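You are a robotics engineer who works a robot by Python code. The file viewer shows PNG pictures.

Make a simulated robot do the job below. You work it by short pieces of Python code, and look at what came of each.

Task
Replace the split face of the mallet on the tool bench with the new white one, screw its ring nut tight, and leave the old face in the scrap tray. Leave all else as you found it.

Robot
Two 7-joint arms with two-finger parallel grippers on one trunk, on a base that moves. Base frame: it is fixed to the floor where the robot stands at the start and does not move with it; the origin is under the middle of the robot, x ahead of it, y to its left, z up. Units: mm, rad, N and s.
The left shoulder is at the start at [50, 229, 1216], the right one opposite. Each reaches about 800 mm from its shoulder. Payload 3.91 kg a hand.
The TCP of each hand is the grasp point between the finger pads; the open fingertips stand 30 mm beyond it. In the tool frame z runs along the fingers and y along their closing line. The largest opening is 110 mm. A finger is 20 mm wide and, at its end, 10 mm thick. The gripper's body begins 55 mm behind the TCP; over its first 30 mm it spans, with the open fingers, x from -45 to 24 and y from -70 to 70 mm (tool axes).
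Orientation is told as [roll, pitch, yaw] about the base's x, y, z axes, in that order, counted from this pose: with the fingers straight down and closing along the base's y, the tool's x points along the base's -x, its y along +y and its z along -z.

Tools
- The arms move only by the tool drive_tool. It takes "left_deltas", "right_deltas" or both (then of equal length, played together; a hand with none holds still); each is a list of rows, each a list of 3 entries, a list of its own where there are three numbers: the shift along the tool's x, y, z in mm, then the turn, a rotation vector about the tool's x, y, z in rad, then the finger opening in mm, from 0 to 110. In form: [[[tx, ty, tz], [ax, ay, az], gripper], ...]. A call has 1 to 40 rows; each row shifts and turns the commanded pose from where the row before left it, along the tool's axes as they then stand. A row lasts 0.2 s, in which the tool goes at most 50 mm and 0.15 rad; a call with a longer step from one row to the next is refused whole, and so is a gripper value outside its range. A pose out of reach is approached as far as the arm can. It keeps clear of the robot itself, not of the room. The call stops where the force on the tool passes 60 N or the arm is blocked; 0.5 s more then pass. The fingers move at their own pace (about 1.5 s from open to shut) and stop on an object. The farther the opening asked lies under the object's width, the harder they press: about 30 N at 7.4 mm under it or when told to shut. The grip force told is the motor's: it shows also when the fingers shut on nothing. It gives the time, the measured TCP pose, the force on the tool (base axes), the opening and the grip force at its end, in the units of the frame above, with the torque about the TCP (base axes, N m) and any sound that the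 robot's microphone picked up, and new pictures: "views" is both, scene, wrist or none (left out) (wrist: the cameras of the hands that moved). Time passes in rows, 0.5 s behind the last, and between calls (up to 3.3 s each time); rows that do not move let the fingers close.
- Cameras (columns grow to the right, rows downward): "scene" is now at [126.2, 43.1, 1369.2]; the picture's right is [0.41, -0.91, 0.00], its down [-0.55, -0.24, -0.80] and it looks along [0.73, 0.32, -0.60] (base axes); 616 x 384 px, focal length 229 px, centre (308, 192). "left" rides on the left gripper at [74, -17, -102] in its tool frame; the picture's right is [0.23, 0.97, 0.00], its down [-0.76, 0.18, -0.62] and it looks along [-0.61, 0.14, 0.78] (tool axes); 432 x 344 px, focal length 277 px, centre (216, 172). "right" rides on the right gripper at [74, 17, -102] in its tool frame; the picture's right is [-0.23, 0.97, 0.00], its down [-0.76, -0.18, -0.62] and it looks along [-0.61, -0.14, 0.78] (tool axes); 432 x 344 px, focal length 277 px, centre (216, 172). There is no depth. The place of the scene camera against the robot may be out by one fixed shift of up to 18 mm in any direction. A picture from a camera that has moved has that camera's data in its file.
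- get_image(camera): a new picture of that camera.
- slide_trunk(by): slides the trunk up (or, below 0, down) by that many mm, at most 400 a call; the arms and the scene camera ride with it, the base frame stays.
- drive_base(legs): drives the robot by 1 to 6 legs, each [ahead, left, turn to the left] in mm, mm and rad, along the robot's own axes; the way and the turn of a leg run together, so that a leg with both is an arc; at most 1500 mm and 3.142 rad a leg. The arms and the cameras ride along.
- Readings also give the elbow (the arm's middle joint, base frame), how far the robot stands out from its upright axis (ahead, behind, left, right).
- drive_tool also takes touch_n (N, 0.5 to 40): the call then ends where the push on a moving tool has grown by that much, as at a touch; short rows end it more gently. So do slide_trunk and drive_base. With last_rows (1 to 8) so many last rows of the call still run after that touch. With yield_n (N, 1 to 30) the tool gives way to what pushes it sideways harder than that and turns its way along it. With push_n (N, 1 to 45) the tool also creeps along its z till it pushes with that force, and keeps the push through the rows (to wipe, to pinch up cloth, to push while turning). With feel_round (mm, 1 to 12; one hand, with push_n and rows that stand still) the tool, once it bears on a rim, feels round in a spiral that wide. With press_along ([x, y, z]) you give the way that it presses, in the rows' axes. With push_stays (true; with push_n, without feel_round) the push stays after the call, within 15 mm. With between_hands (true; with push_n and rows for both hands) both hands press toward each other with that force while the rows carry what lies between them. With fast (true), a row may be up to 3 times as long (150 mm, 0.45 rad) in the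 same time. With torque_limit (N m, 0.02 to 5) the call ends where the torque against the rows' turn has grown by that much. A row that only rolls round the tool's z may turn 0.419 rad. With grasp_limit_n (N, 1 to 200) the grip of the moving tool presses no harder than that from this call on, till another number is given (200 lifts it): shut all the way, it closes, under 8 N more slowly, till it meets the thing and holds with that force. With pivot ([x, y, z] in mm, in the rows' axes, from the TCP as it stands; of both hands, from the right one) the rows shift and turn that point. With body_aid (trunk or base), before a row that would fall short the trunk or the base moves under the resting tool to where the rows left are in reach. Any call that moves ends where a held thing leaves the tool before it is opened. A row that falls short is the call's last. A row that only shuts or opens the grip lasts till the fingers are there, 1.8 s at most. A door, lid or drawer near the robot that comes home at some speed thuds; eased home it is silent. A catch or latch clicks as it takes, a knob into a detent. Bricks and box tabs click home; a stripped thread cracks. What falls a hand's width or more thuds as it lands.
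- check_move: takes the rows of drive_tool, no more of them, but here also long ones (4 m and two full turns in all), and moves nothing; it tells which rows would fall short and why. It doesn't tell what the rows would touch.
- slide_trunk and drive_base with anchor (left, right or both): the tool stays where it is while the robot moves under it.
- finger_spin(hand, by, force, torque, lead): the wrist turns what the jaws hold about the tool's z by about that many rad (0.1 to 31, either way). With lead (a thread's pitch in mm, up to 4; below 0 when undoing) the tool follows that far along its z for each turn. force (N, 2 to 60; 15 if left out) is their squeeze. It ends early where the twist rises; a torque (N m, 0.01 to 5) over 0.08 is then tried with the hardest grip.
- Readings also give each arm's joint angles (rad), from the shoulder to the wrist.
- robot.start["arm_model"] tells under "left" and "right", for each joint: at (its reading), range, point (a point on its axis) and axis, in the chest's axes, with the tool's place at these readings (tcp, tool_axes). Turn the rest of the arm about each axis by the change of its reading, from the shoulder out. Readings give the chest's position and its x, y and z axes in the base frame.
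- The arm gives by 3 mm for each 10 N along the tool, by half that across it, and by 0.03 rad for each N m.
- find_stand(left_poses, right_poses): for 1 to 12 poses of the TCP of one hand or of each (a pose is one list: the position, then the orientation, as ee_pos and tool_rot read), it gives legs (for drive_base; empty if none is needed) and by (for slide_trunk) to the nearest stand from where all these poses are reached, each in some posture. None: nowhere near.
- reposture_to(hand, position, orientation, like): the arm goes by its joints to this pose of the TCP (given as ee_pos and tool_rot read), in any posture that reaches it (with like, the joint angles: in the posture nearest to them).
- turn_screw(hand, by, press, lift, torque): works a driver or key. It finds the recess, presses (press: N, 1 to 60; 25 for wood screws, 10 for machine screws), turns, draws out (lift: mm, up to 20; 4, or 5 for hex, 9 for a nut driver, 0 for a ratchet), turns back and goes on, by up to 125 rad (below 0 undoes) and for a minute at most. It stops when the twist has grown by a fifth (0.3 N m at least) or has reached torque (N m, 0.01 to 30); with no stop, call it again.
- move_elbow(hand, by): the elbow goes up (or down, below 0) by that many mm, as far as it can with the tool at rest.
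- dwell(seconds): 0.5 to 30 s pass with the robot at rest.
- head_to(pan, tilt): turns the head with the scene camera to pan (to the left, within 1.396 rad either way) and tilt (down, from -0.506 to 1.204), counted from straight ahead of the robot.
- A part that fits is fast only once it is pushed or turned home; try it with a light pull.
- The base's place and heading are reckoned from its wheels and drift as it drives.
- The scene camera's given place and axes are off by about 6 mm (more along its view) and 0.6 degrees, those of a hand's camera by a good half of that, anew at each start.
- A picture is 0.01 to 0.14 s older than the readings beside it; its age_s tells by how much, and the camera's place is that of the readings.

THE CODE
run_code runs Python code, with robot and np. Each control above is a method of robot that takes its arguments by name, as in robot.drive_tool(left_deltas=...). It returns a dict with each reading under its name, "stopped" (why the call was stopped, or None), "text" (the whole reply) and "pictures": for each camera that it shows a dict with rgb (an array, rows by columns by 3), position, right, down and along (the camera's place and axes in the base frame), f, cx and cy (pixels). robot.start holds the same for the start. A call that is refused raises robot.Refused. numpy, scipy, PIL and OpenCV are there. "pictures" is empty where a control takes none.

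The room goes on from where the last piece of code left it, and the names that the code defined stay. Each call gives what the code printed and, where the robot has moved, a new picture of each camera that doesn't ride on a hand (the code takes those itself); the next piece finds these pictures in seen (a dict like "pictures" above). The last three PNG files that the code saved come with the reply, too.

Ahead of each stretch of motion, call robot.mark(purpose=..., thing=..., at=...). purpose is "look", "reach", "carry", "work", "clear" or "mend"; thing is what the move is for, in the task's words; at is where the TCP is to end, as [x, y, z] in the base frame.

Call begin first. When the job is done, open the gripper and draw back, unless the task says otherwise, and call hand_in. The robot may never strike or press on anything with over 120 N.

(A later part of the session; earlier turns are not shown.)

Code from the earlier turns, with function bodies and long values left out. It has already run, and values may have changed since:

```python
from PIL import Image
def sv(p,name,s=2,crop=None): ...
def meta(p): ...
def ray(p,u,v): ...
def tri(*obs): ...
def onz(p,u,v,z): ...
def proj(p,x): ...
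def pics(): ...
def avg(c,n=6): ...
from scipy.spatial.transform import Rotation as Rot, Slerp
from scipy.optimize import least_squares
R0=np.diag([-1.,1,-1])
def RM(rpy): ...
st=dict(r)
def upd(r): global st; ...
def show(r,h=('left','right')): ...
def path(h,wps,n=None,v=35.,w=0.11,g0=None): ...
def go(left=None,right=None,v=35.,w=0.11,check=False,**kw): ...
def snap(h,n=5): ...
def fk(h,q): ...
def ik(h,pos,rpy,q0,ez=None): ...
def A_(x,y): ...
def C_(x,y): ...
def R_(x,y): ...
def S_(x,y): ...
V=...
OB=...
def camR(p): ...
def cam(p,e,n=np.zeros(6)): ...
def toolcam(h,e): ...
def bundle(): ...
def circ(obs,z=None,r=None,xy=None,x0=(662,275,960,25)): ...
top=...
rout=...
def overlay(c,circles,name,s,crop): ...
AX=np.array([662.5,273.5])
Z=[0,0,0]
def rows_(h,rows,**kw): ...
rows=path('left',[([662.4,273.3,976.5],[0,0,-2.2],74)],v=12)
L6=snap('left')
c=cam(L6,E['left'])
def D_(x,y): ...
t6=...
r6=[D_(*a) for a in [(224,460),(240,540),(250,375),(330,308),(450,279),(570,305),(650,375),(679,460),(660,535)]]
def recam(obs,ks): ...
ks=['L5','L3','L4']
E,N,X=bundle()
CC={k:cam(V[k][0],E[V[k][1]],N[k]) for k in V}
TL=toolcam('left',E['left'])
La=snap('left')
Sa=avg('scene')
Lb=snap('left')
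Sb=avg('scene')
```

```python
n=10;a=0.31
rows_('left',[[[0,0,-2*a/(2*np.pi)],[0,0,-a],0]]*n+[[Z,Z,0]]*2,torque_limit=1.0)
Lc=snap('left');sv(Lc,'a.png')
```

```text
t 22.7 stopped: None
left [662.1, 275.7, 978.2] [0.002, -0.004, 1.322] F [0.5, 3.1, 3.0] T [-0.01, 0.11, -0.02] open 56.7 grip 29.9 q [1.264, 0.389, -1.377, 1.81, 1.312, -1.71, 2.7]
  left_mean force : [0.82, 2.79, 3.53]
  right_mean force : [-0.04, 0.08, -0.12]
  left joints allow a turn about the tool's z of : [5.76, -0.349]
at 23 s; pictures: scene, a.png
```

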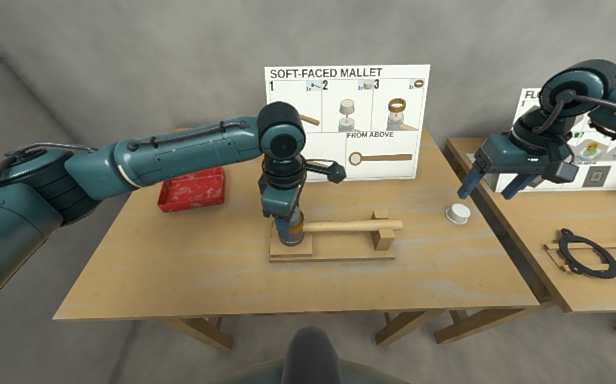

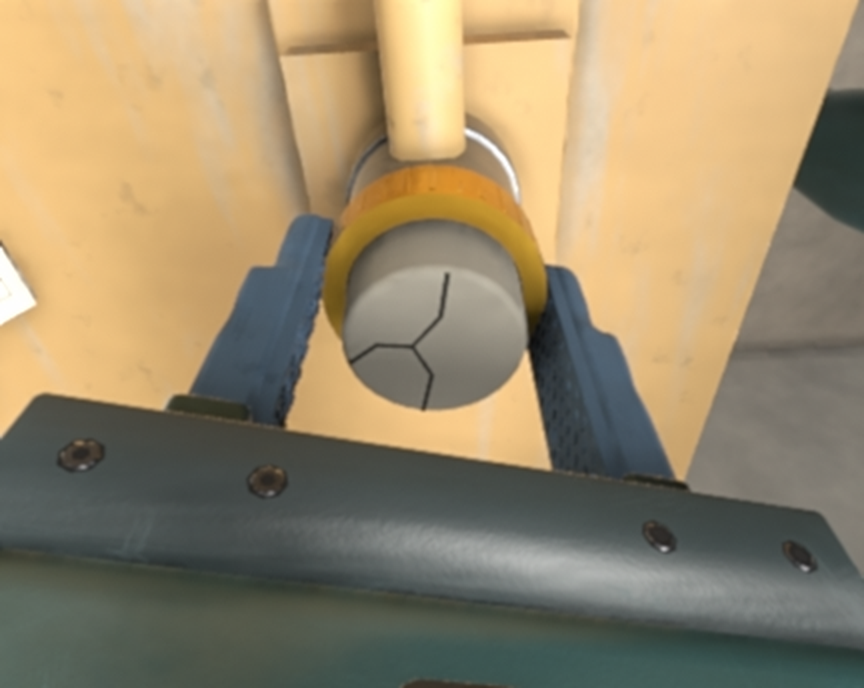

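```python
robot.mark(purpose="work",thing="ring nut",at=[662.3,273.8,985])
r=upd(robot.finger_spin(hand='left',by=-19,lead=-3,force=20));show(r,'left')
Ld=snap('left');sv(Ld,'a.png');Sd=avg('scene');sv(Sd,'b.png',8,(250,170,420,280))
```

```text
t 76.4 stopped: None
left [662.8, 274.8, 988.4] [0.021, 0.003, -1.653] F [0.5, -0.3, -0.1] T [-0.01, 0.03, -0.03] open 71.8 grip 0.1 q [1.253, 0.386, -1.337, 1.831, 1.29, -1.747, -0.269]
  left_mean force : [-0.21, -0.28, -2.16]
  right_mean force : [0.09, 0.19, 0.06]
  fingers rolled : -19.007
  strokes : 8
at 76 s; pictures: scene, a.png, b.png
```

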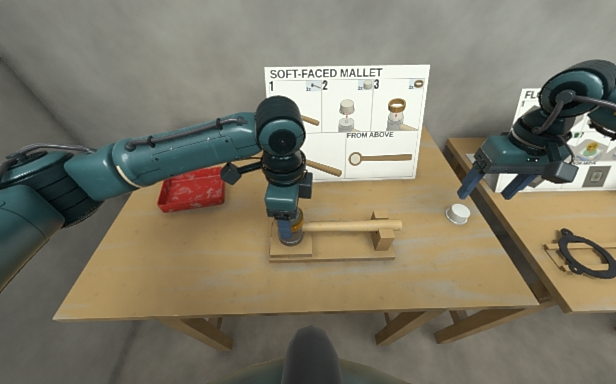

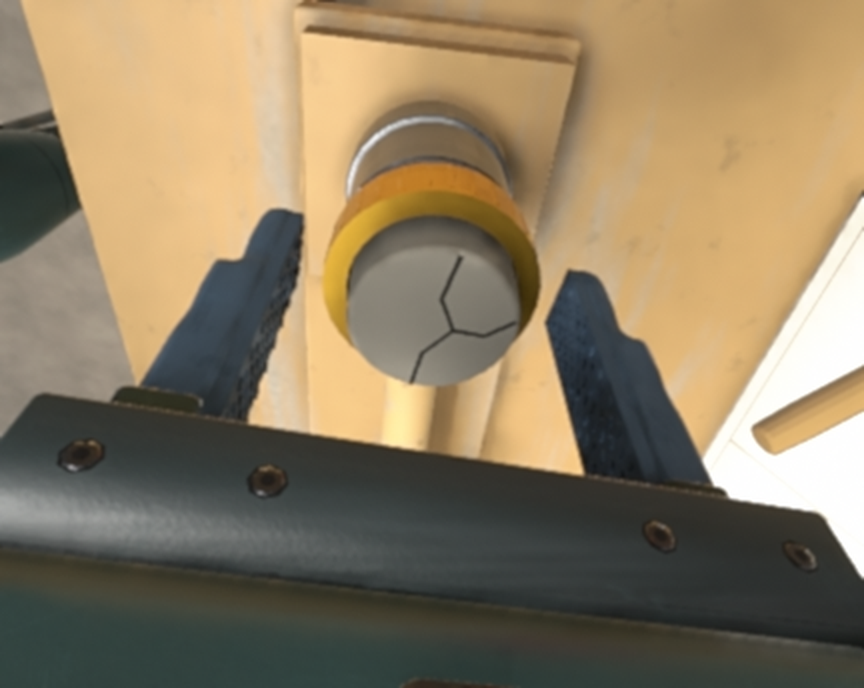

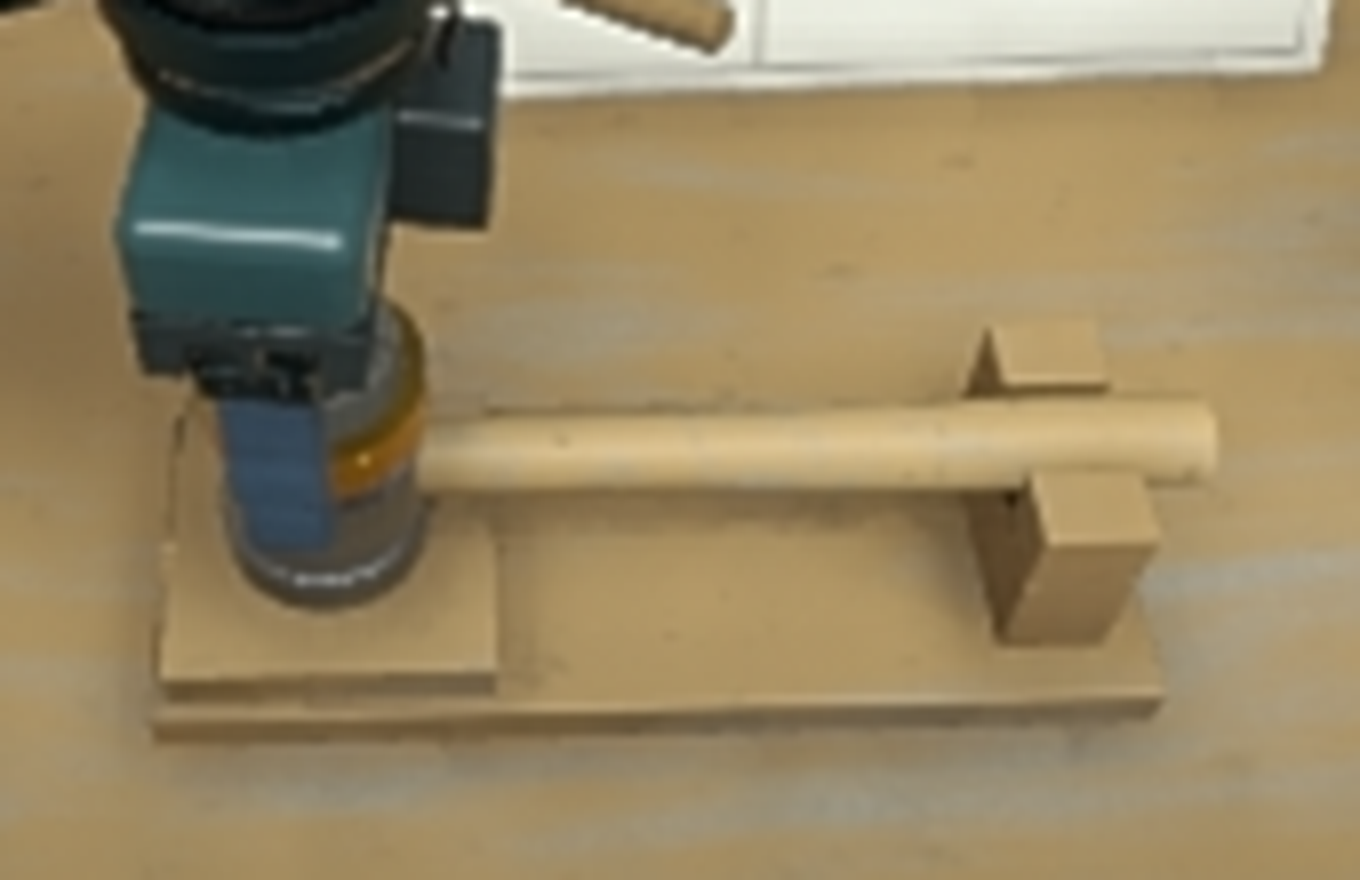

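```python
print(r['text'])
sv(Ld,'a.png',7,(140,40,300,220));sv(Lb,'b.png',7,(140,40,300,220));sv(Lc,'c.png',7,(140,40,300,220))
```

```text
clock: 76.4
left_ee_pos: [662.8, 274.8, 988.4]
left_tool_rot: [0.021, 0.003, -1.653]
left_ft_force: [0.5, -0.3, -0.1]
left_mean force: [-0.21, -0.28, -2.16]
left_ft_torque: [-0.01, 0.03, -0.03]
left_opening: 71.8
left_grip_force: 0.1
left_joint angles: [1.253, 0.386, -1.337, 1.831, 1.29, -1.747, -0.269]
left_elbow: [586.5, 565.1, 1129.7]
right_ee_pos: [701.3, -121.9, 1020.8]
right_tool_rot: [0.0, -0.001, -0.003]
right_ft_force: [0.4, -1.0, 0.7]
right_mean force: [0.09, 0.19, 0.06]
right_ft_torque: [0.0, -0.04, -0.01]
right_opening: 80.0
right_grip_force: 0.1
right_joint angles: [1.517, 1.178, -1.525, 1.775, -1.592, 1.571, -2.545]
right_elbow: [440.3, -272.6, 1210.4]
trunk travel left (down, up): [-437.0, 66.0]
robot x, y, heading: [258.7, 234.1, -0.006]
stands out: [494.0, 295.0, 387.0, 570.0]
chest position: [254.3, 235.3, 1217.9]
chest axes: [[1.0, -0.0011, -0.0001], [0.0011, 1.0, 0.0], [0.0001, 0.0, 1.0]]
head pan, tilt: [0.002, 0.848]
fingers rolled: -19.007
strokes: 8
at 76 s; pictures: a.png, b.png, c.png
```

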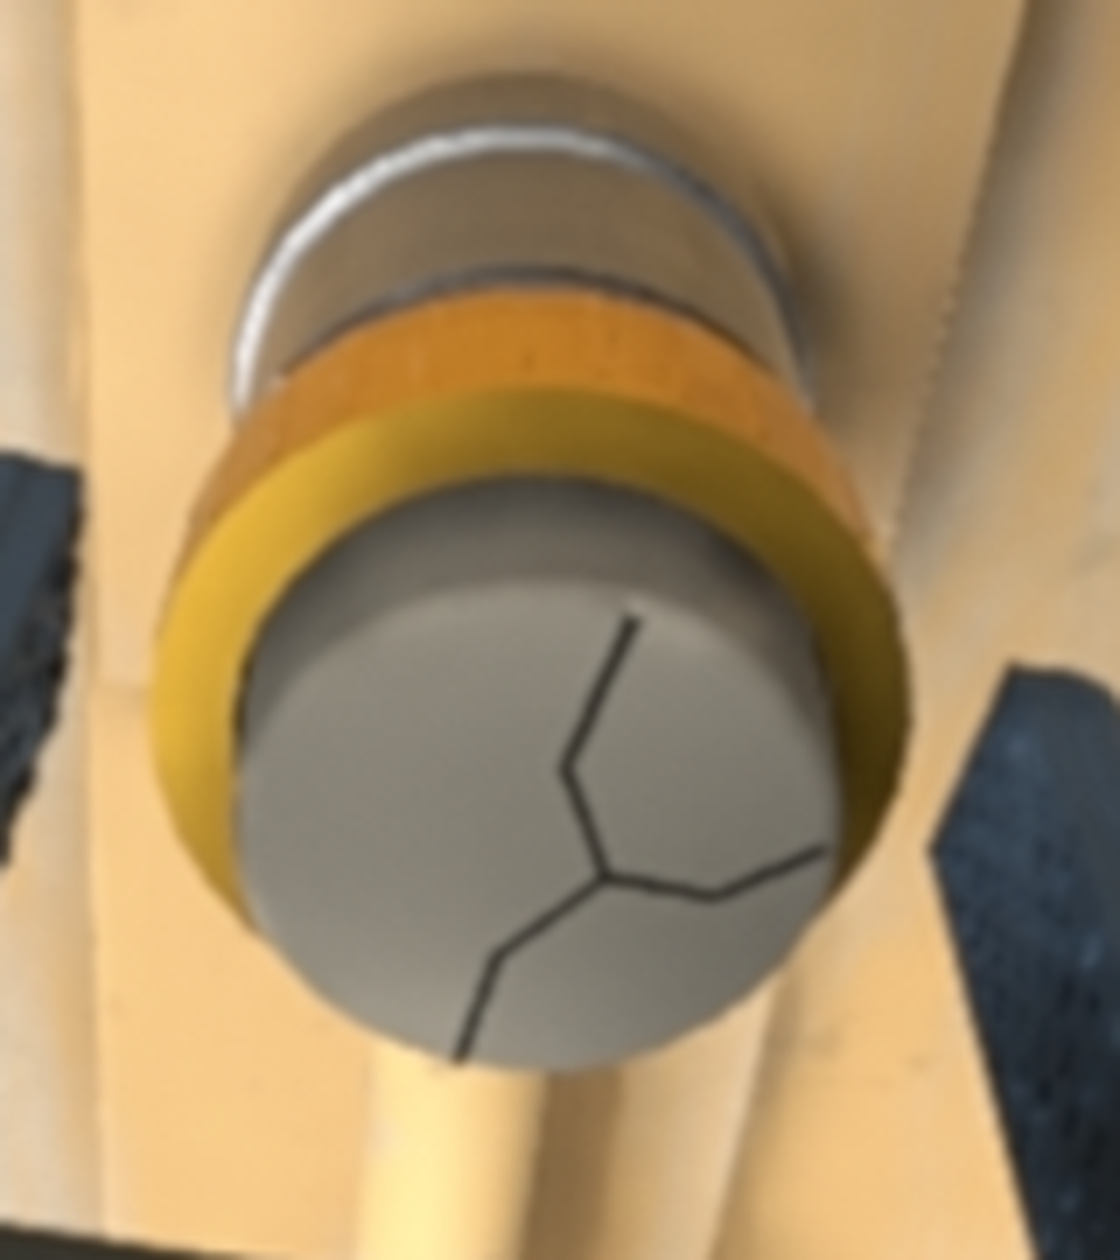

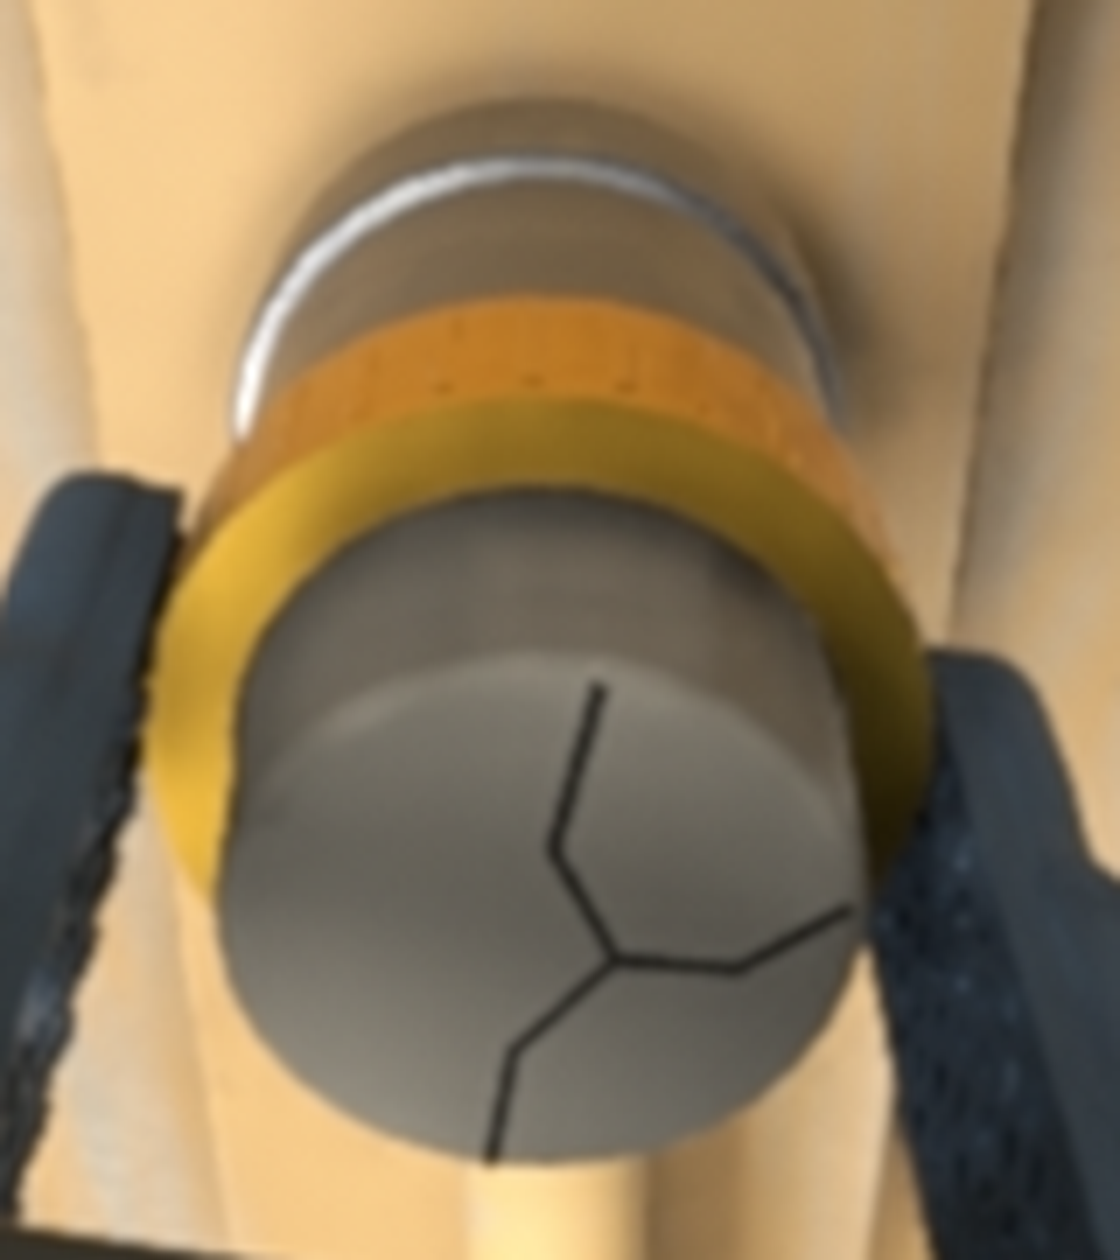

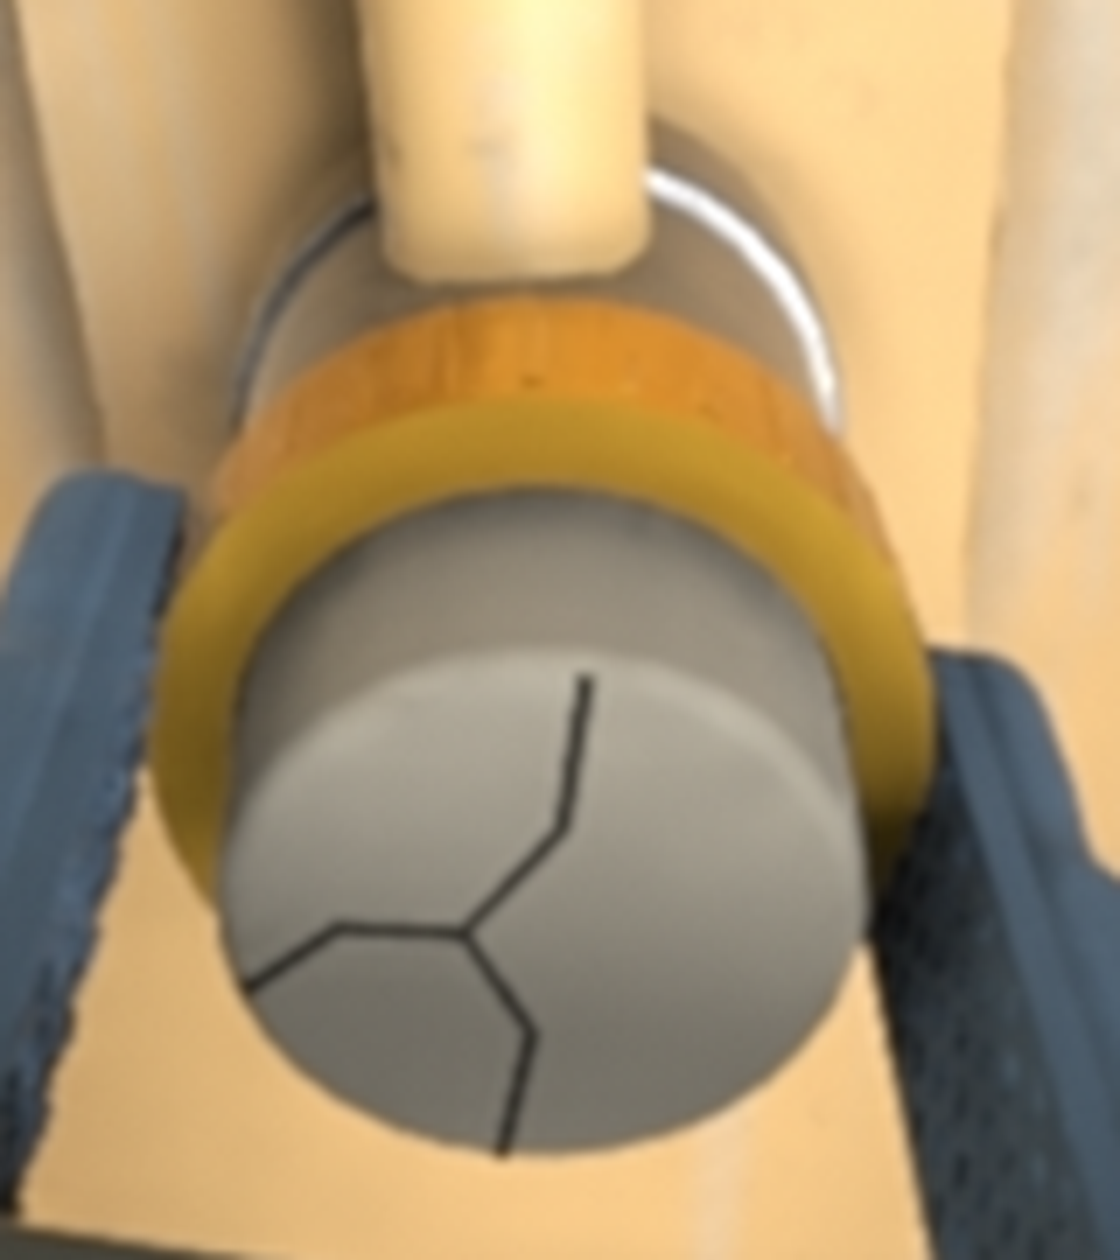

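```python
def F_(l): return [(140+x/7,40+y/7) for x,y in l]
CX=np.array([X['c%d'%i] for i in range(7)])-[662.3,273.6,983.9]
def crackpose(tc,uv):
    def f(x):
        Pw=(CX@Rot.from_euler('z',x[3]).as_matrix().T)@R0+x[:3];return (proj(tc,Pw)-np.array(uv)).ravel()
    s=min((least_squares(f,[0,0,0,a]) for a in (0,2,4)),key=lambda s:s.cost);return s.x.round(2),np.std(s.fun).round(2)
print('b',crackpose(TL,F_([(615,960),(554,848),(601,683),(738,970),(853,908),(513,1054),(490,1164)])),circ([(TL,F_([(540,396),(380,427),(230,535),(147,720),(180,860),(700,425),(850,530),(932,700),(900,850)]))],r=28.5,x0=(0,0,12,28)))
print('c',crackpose(TL,F_([(465,934),(534,1035),(501,1157),(338,928),(246,991),(565,828),(587,675)])))
print('d',crackpose(TL,F_([(606,877),(566,768),(634,616),(715,897),(826,849),(498,960),(458,1064)])),circ([(TL,F_([(540,387),(380,418),(230,525),(150,710),(190,860),(700,420),(845,535),(912,710),(875,850)]))],r=28.5,x0=(0,0,12,28)))
```

```text
b (array([ 1.27, -0.  , -6.61,  1.78]), np.float64(0.17)) (array([ 0.25,  0.34, 15.59, 28.5 ]), 0.19)
c (array([ 0.84,  0.53, -5.4 ,  4.97]), np.float64(0.25))
d (array([-0.31,  0.22,  5.03,  1.66]), np.float64(0.25)) (array([-1.030e+00, -1.000e-02,  1.951e+01,  2.850e+01]), 0.23)
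at 76 s; pictures: none, as the robot has not moved
```

```python
robot.mark(purpose="work",thing="ring nut",at=[662.5,274,989])
rows=path('left',[([662.7,274.0,984.6],[0.002,0.002,-1.653],66)],n=1)
n=9;a=0.33
rows_('left',rows+[[Z,Z,0]]+[[[0,0,-2.3*a/(2*np.pi)],[0,0,-a],0]]*n+[[Z,Z,0]]*2)
Le=snap('left')
rows_('left',[[[0,0,-1.5],Z,0]]*3+[[Z,Z,0]]*2,touch_n=5)
Lf=snap('left');sv(Le,'a.png',7,(140,40,300,220));sv(Lf,'b.png',7,(140,40,300,220))
```

```text
t 79.3 stopped: None
left [663.3, 276.1, 986.0] [-0.001, -0.006, 1.323] F [3.4, 5.5, 2.6] T [0.13, -0.1, -0.01] open 56.3 grip 30.2 q [1.183, 0.363, -1.258, 1.817, 1.248, -1.815, 2.679]
  left_mean force : [2.05, 4.71, 2.96]
  right_mean force : [0.44, 0.29, -0.14]
  left joints allow a turn about the tool's z of : [5.76, -0.349]
t 80.6 stopped: None
left [662.1, 273.8, 987.9] [0.003, -0.002, 1.318] F [0.5, 1.6, -0.9] T [0.05, -0.04, 0.0] open 56.3 grip 29.7 q [1.185, 0.361, -1.253, 1.813, 1.255, -1.819, 2.677]
  left_mean force : [0.87, 2.94, -1.08]
  right_mean force : [-0.07, 0.14, 0.0]
  left joints allow a turn about the tool's z of : [5.585, -0.349]
at 81 s; pictures: scene, a.png, b.png
```

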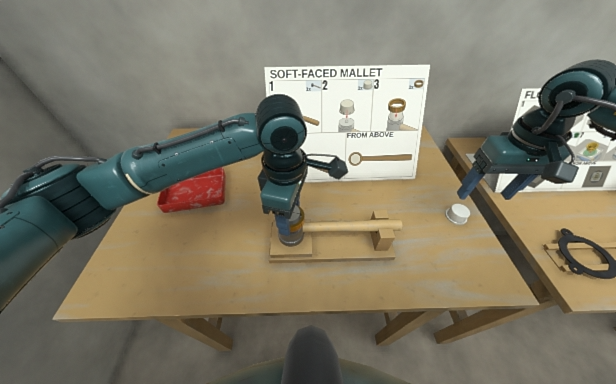

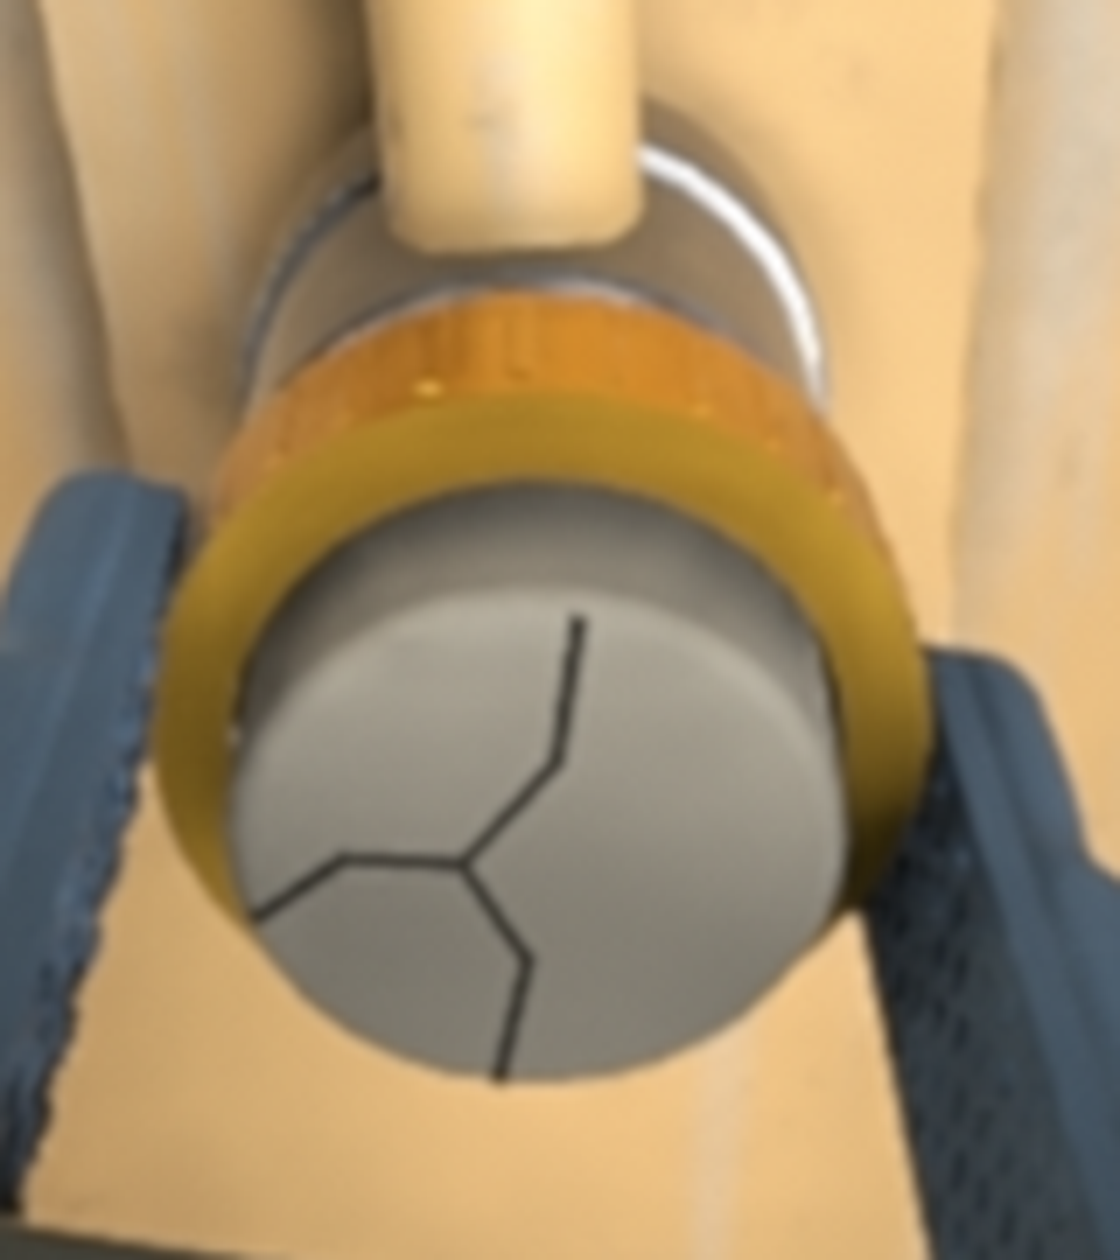

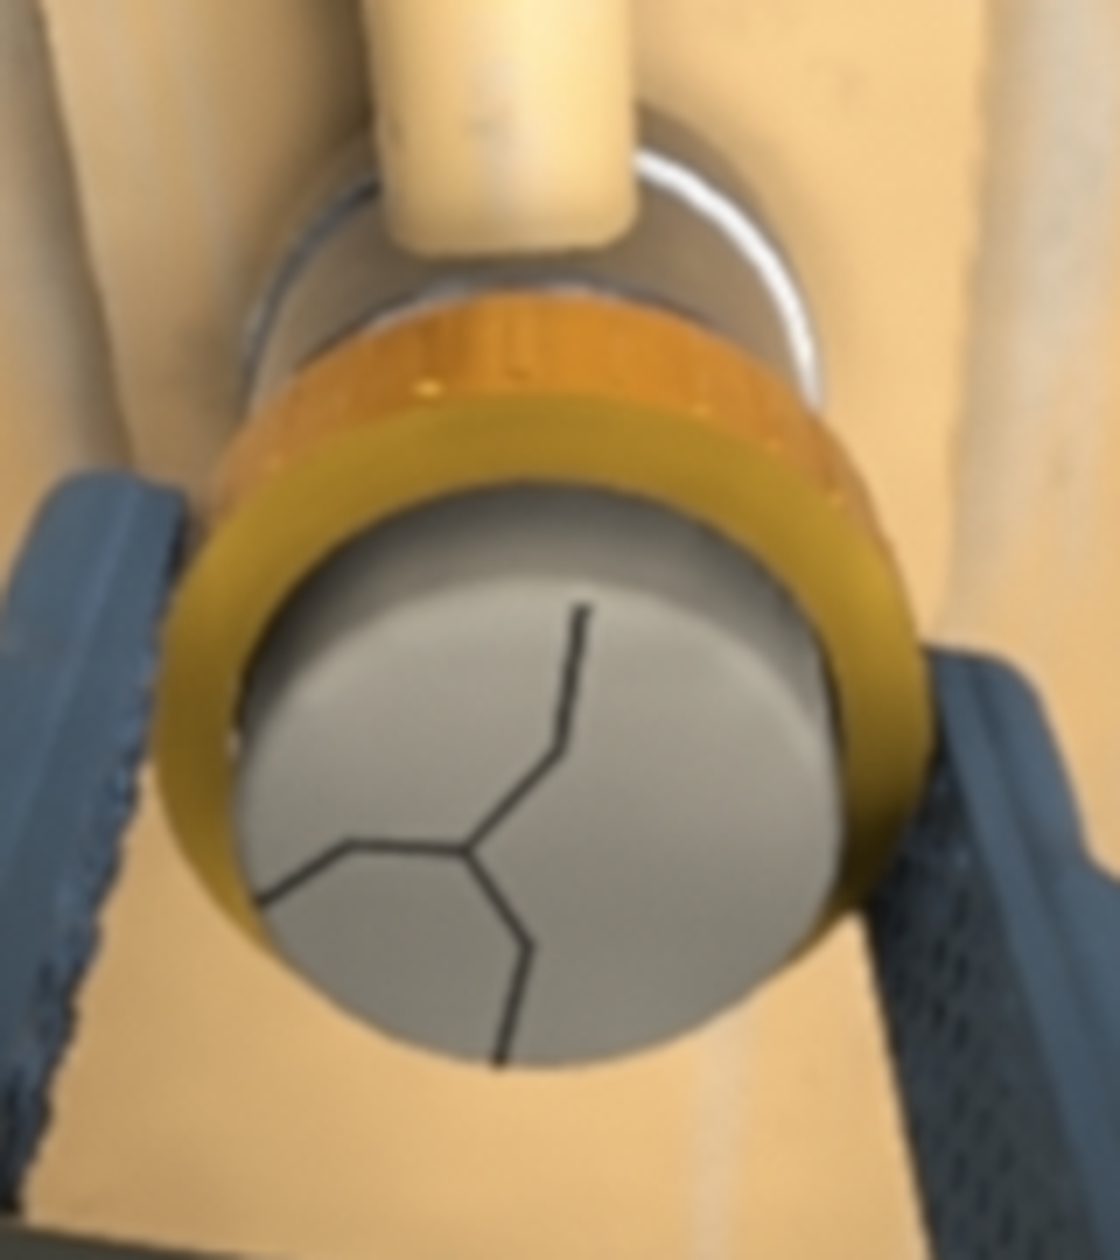

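```python
def tv(h,d): return (RM(st[h+'_tool_rot']).T@np.array(d,float)).tolist()
robot.mark(purpose="carry",thing="ring nut",at=[662.5,274.5,1012])
rows_('left',[[tv('left',[0.3,1.0,3]),Z,0]]+[[[0,0,-5],Z,0]]*4,touch_n=4)
Lg=snap('left');sv(Lg,'a.png');Sg=avg('scene');sv(Sg,'b.png',8,(250,170,420,280))
```

```text
t 82.0 stopped: None
left [661.3, 275.5, 1014.0] [0.0, 0.001, 1.317] F [0.2, 0.1, -0.4] T [-0.01, 0.0, 0.0] open 56.3 grip 29.9 q [1.29, 0.377, -1.292, 1.827, 1.358, -1.798, 2.707]
  left joints allow a turn about the tool's z of : [5.585, -0.349]
at 82 s; pictures: scene, a.png, b.png
```

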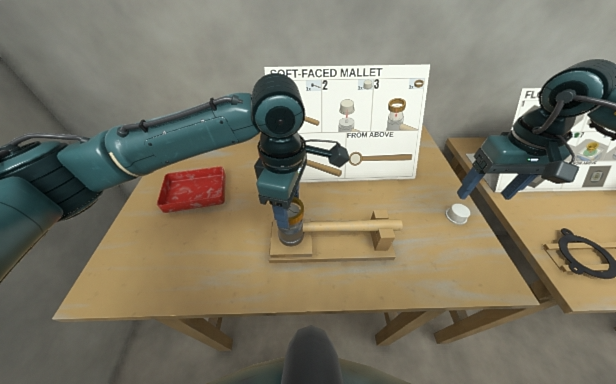

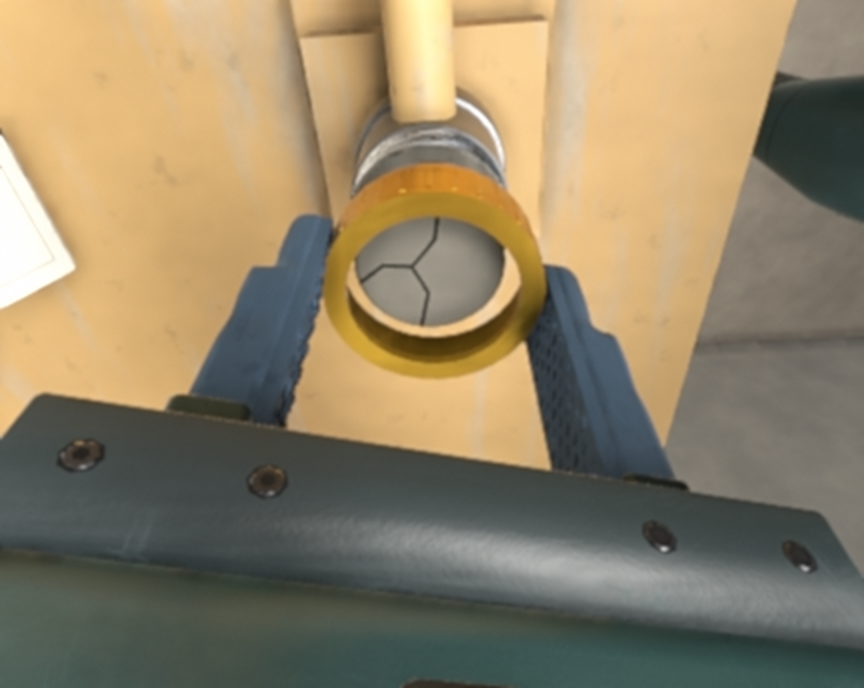

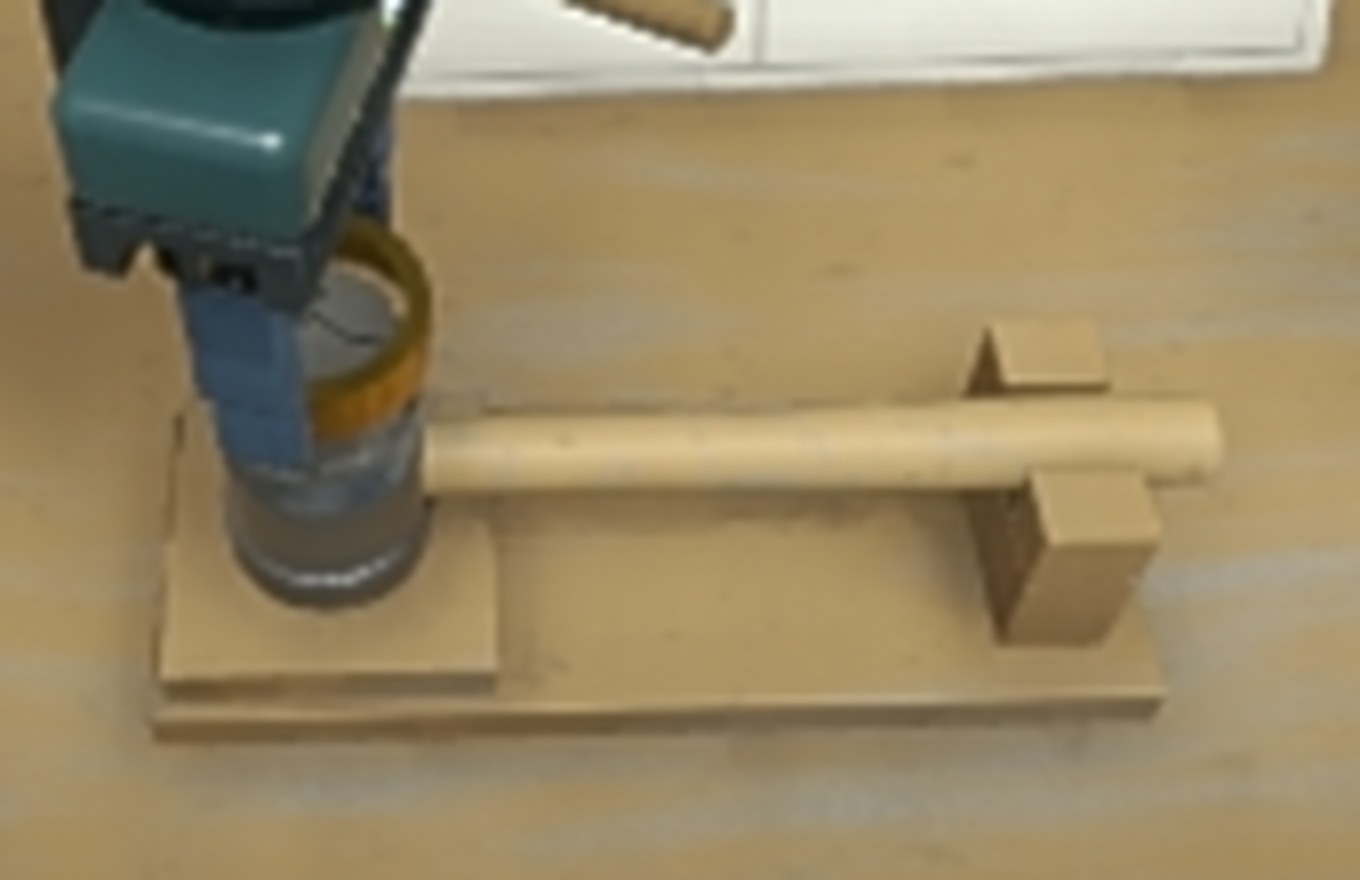

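```python
robot.mark(purpose="carry",thing="ring nut",at=[655,435,894])
go([([661.5,275.5,1030],[0,0,1.317],0),([658,350,1020],[0,0,1.1],0),([655,430,950],[0,0,0.85],0),([655,435,905],[0,0,0.8],0)],v=28)
rows_('left',[[[0,0,2],Z,0]]*10,touch_n=2.5)
Lh=snap('left');sv(Lh,'a.png')
```

```text
t 84.6 stopped: None
left [657.3, 432.9, 903.2] [0.005, -0.003, 0.798] F [1.5, 0.0, 0.1] T [-0.02, 0.02, -0.01] open 56.3 grip 29.7 q [1.117, 0.864, -1.429, 1.95, 1.222, -1.492, 1.878]
  left joints allow a turn about the tool's z of : [4.887, -1.222]
t 86.8 stopped: stopped in row 8 (left hand): the force on the tool changed by as much as was asked; the commanded pose now lies on the row's line, as far along as the tool got
left [656.7, 435.1, 892.9] [0.005, -0.003, 0.8] F [0.2, 0.0, -0.2] T [-0.04, 0.0, 0.0] open 56.3 grip 29.5 q [1.096, 0.864, -1.436, 1.939, 1.201, -1.471, 1.874]
  left joints allow a turn about the tool's z of : [4.887, -1.222]
  stopped in row 8 (left hand) : the force on the tool changed by as much as was asked; the commanded pose now lies on the row's line, as far along as the tool got
at 87 s; pictures: scene, a.png
```

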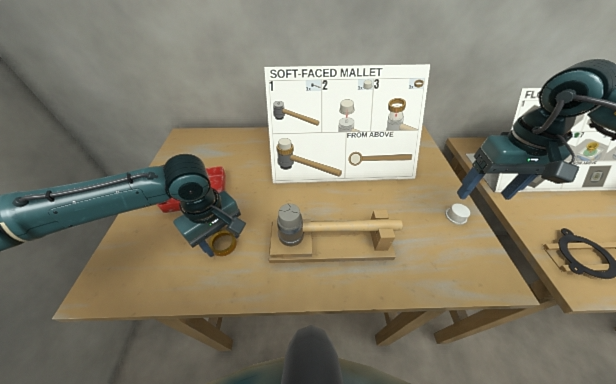

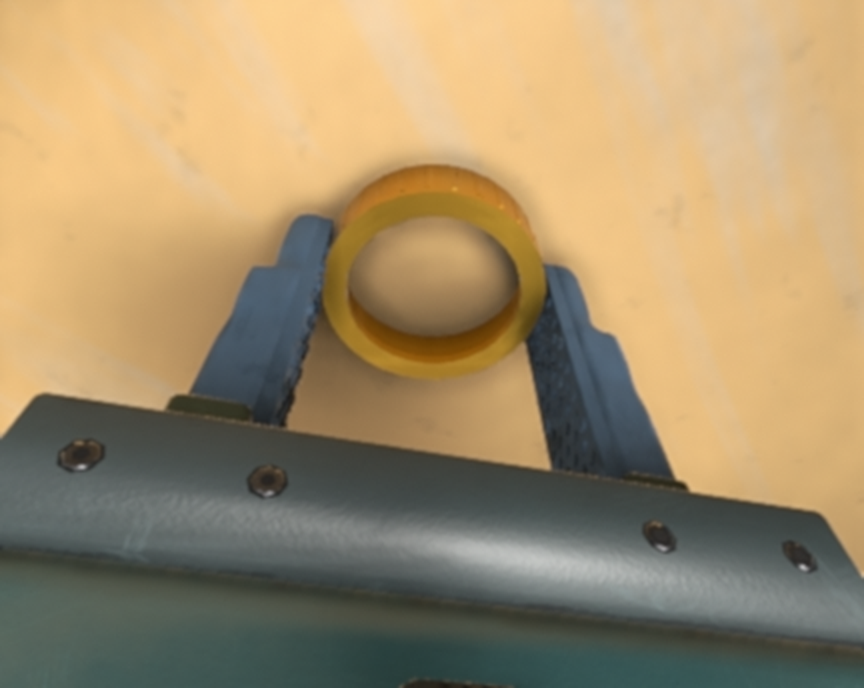

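```python
RINGP=np.array(st['left_ee_pos'])
robot.mark(purpose="clear",thing="ring nut",at=[656,433,930])
rows_('left',[[Z,Z,72]])
Li=snap('left');print(Li['position'],Lh['position'])
robot.mark(purpose="reach",thing="split face",at=[662.3,274,997])
go([([656.5,434,930],[0,0,0.8],72),([659,375,1020],[0,0,0.55],72),([662,283,1035],[0,0,0.25],66),([662.3,274,1018],[0,0,0.2],66),([662.3,274,997],[0,0,0.2],66)],v=25)
Lj=snap('left');sv(Lj,'a.png',7,(140,40,300,220))
```

```text
t 87.3 stopped: None
left [655.9, 433.8, 893.0] [0.005, -0.003, 0.8] F [-0.7, -0.5, 0.3] T [-0.02, 0.03, 0.02] open 72.4 grip 0.1 q [1.094, 0.866, -1.436, 1.944, 1.199, -1.471, 1.876]
  left_mean force : [0.06, 0.19, 0.27]
  right_mean force : [-0.11, 0.02, 0.02]
  left joints allow a turn about the tool's z of : [4.887, -1.222]
[615.  368.9 994.1] [616.6 368.3 994.4]
t 90.5 stopped: None
left [662.6, 274.1, 995.7] [-0.004, 0.001, 0.201] F [0.4, 0.3, 0.0] T [0.01, -0.03, 0.01] open 66.8 grip 0.1 q [1.325, 0.4, -1.391, 1.824, 1.372, -1.7, 1.592]
  left joints allow a turn about the tool's z of : [4.538, -1.396]
at 91 s; pictures: scene, a.png
```

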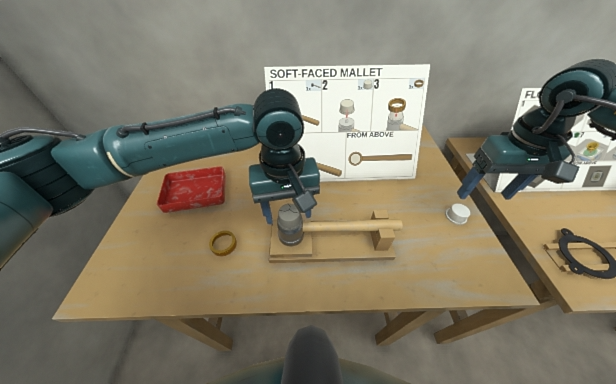

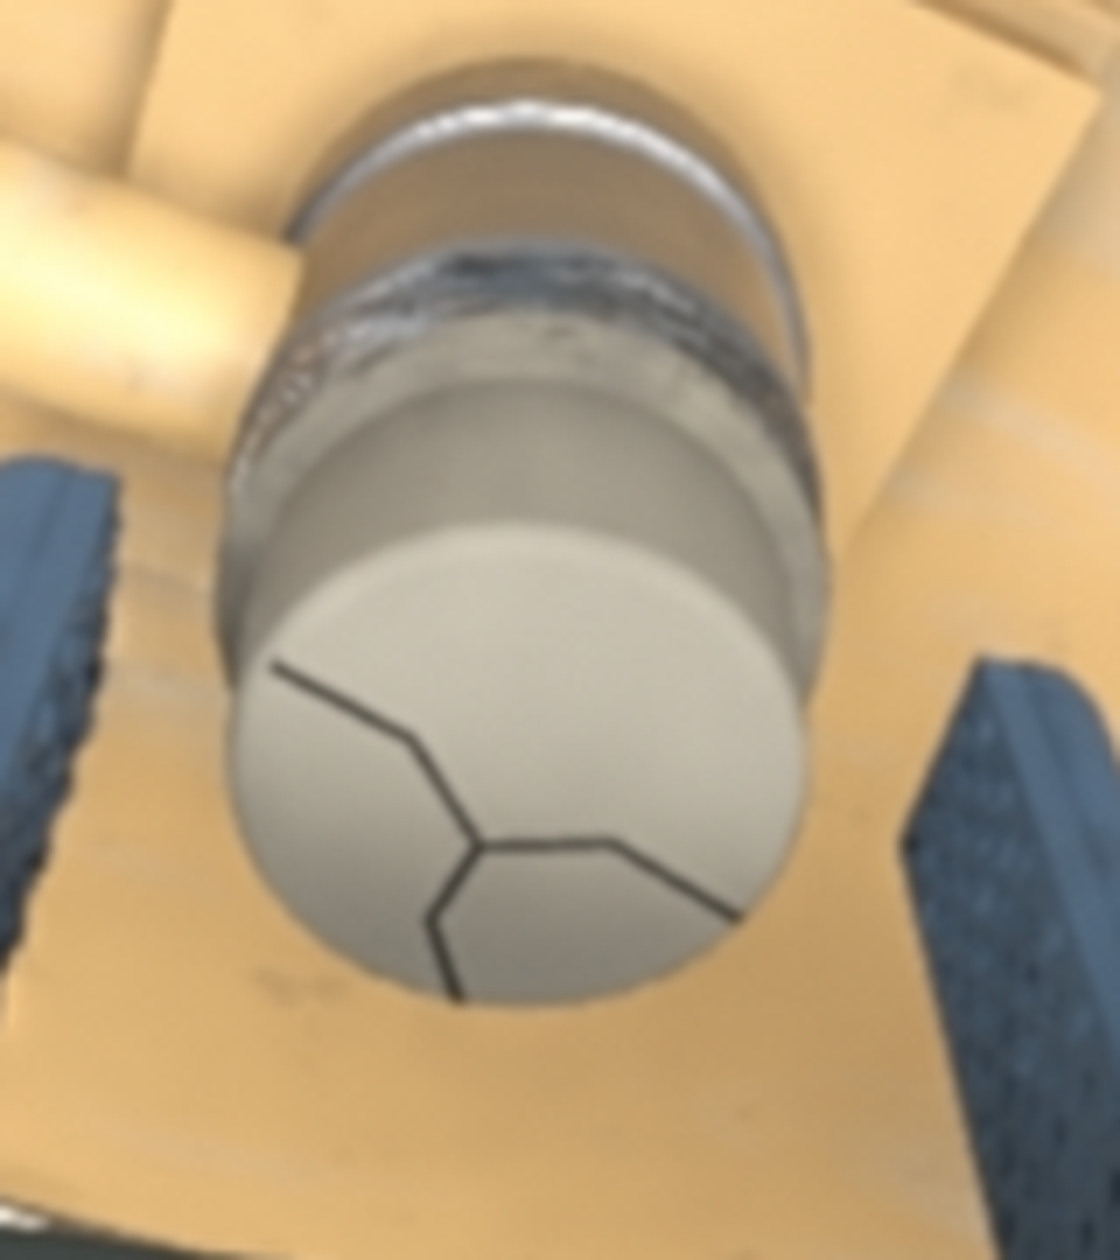

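```python
cp,e=crackpose(TL,F_([(482,848),(613,842),(742,920),(431,919),(460,1003),(411,738),(271,663)]));print(cp,e)
print('axis base',np.array(st['left_ee_pos'])+RM(st['left_tool_rot'])@cp[:3])
robot.mark(purpose="reach",thing="split face",at=[662.3,273.3,996])
rows_('left',[[[float(np.clip(cp[0]-0.5,-2,2)),float(np.clip(cp[1],-2,2)),0],Z,56],[Z,Z,0],[Z,Z,0]])
Lk=snap('left');FACEP=np.array(st['left_ee_pos'])
robot.mark(purpose="carry",thing="split face",at=[662.3,273.3,1015])
rows_('left',[[[0,0,-2],Z,0]]*2+[[[0,0,-5],Z,0]]*3,touch_n=4)
Ll=snap('left');sv(Ll,'a.png');Sg=avg('scene');sv(Sg,'b.png',8,(250,170,420,280))
```

```text
[ 0.09 -1.03 11.62 -0.19] 0.21
axis base [662.71534685 273.02491301 984.08430876]
t 91.7 stopped: None
left [663.1, 274.2, 995.6] [-0.005, -0.001, 0.199] F [-0.3, -0.5, 0.3] T [-0.07, -0.02, -0.01] open 42.3 grip 30.4 q [1.326, 0.394, -1.393, 1.82, 1.368, -1.7, 1.592]
  left_mean force : [0.1, -0.2, 0.11]
  right_mean force : [0.05, 0.31, 0.16]
  left joints allow a turn about the tool's z of : [4.538, -1.396]
t 93.1 stopped: None
left [662.3, 274.6, 1014.5] [-0.005, -0.002, 0.199] F [0.5, 0.4, -0.5] T [0.02, -0.03, -0.02] open 42.3 grip 30.2 q [1.356, 0.391, -1.363, 1.826, 1.405, -1.733, 1.6]
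  left joints allow a turn about the tool's z of : [4.538, -1.396]
at 93 s; pictures: scene, a.png, b.png
```

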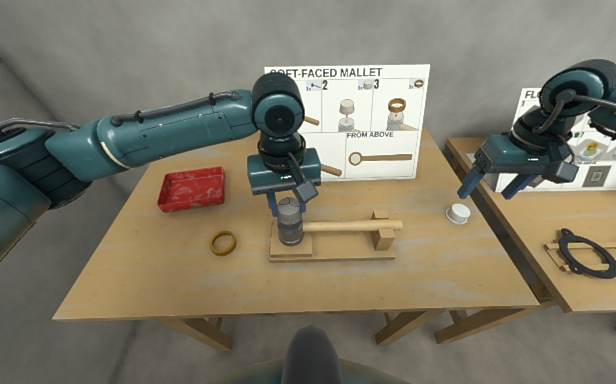

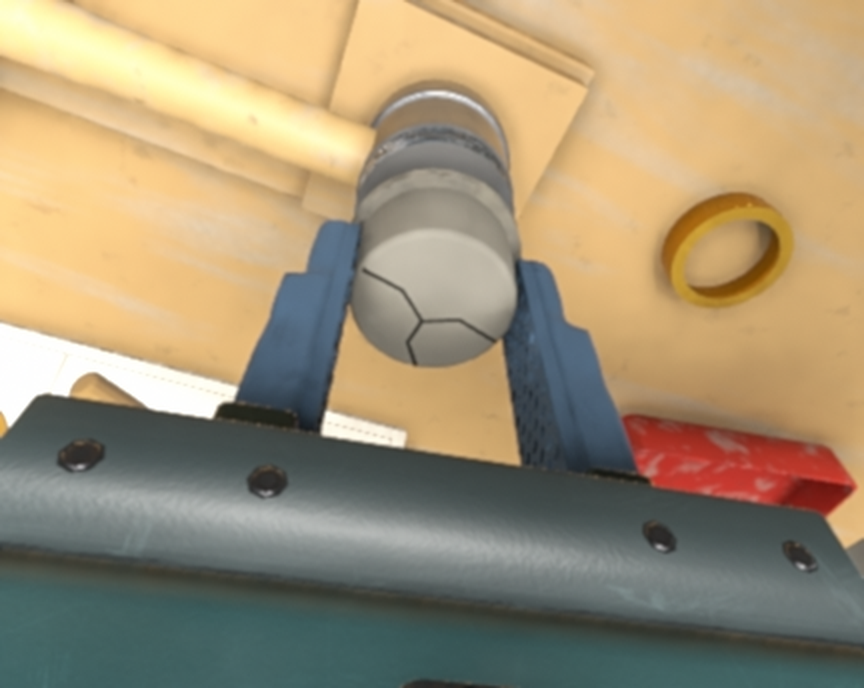

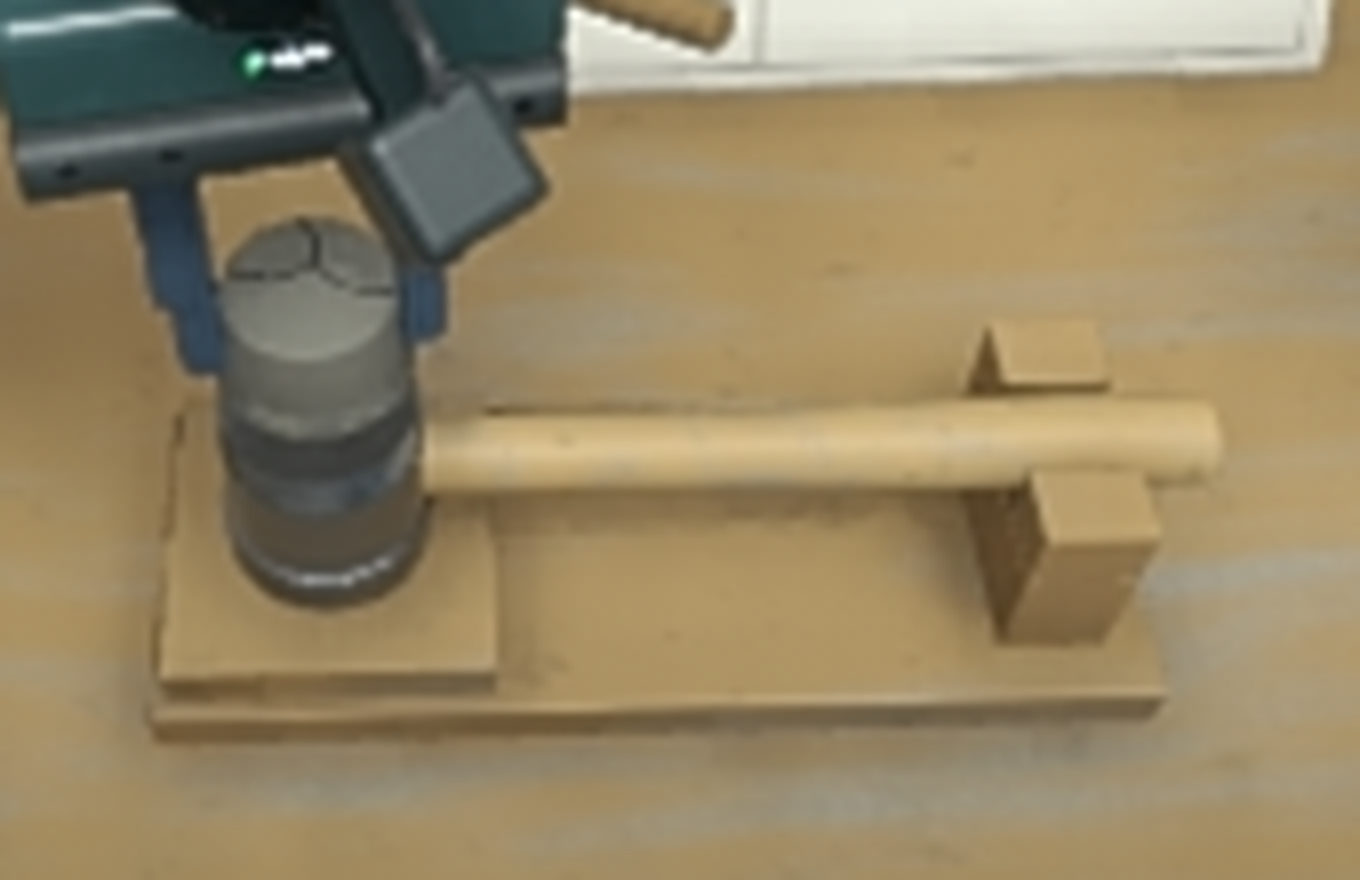

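```python
lw=[([663,278,1032],[0,0,0.2],0),([730,430,1020],[0,0,0.2],0),([806,545,965],[0,0,0.22],0),([811,551,915],[0,0,0.22],0)]
rw=[([740,-144,960],[0,0,-0.3],66),([743,-146.3,922],[0,0,-0.4],66)]
go(lw,rw,v=30,check=True)
```

```text
15 every row is in reach
at 93 s; pictures: scene
```

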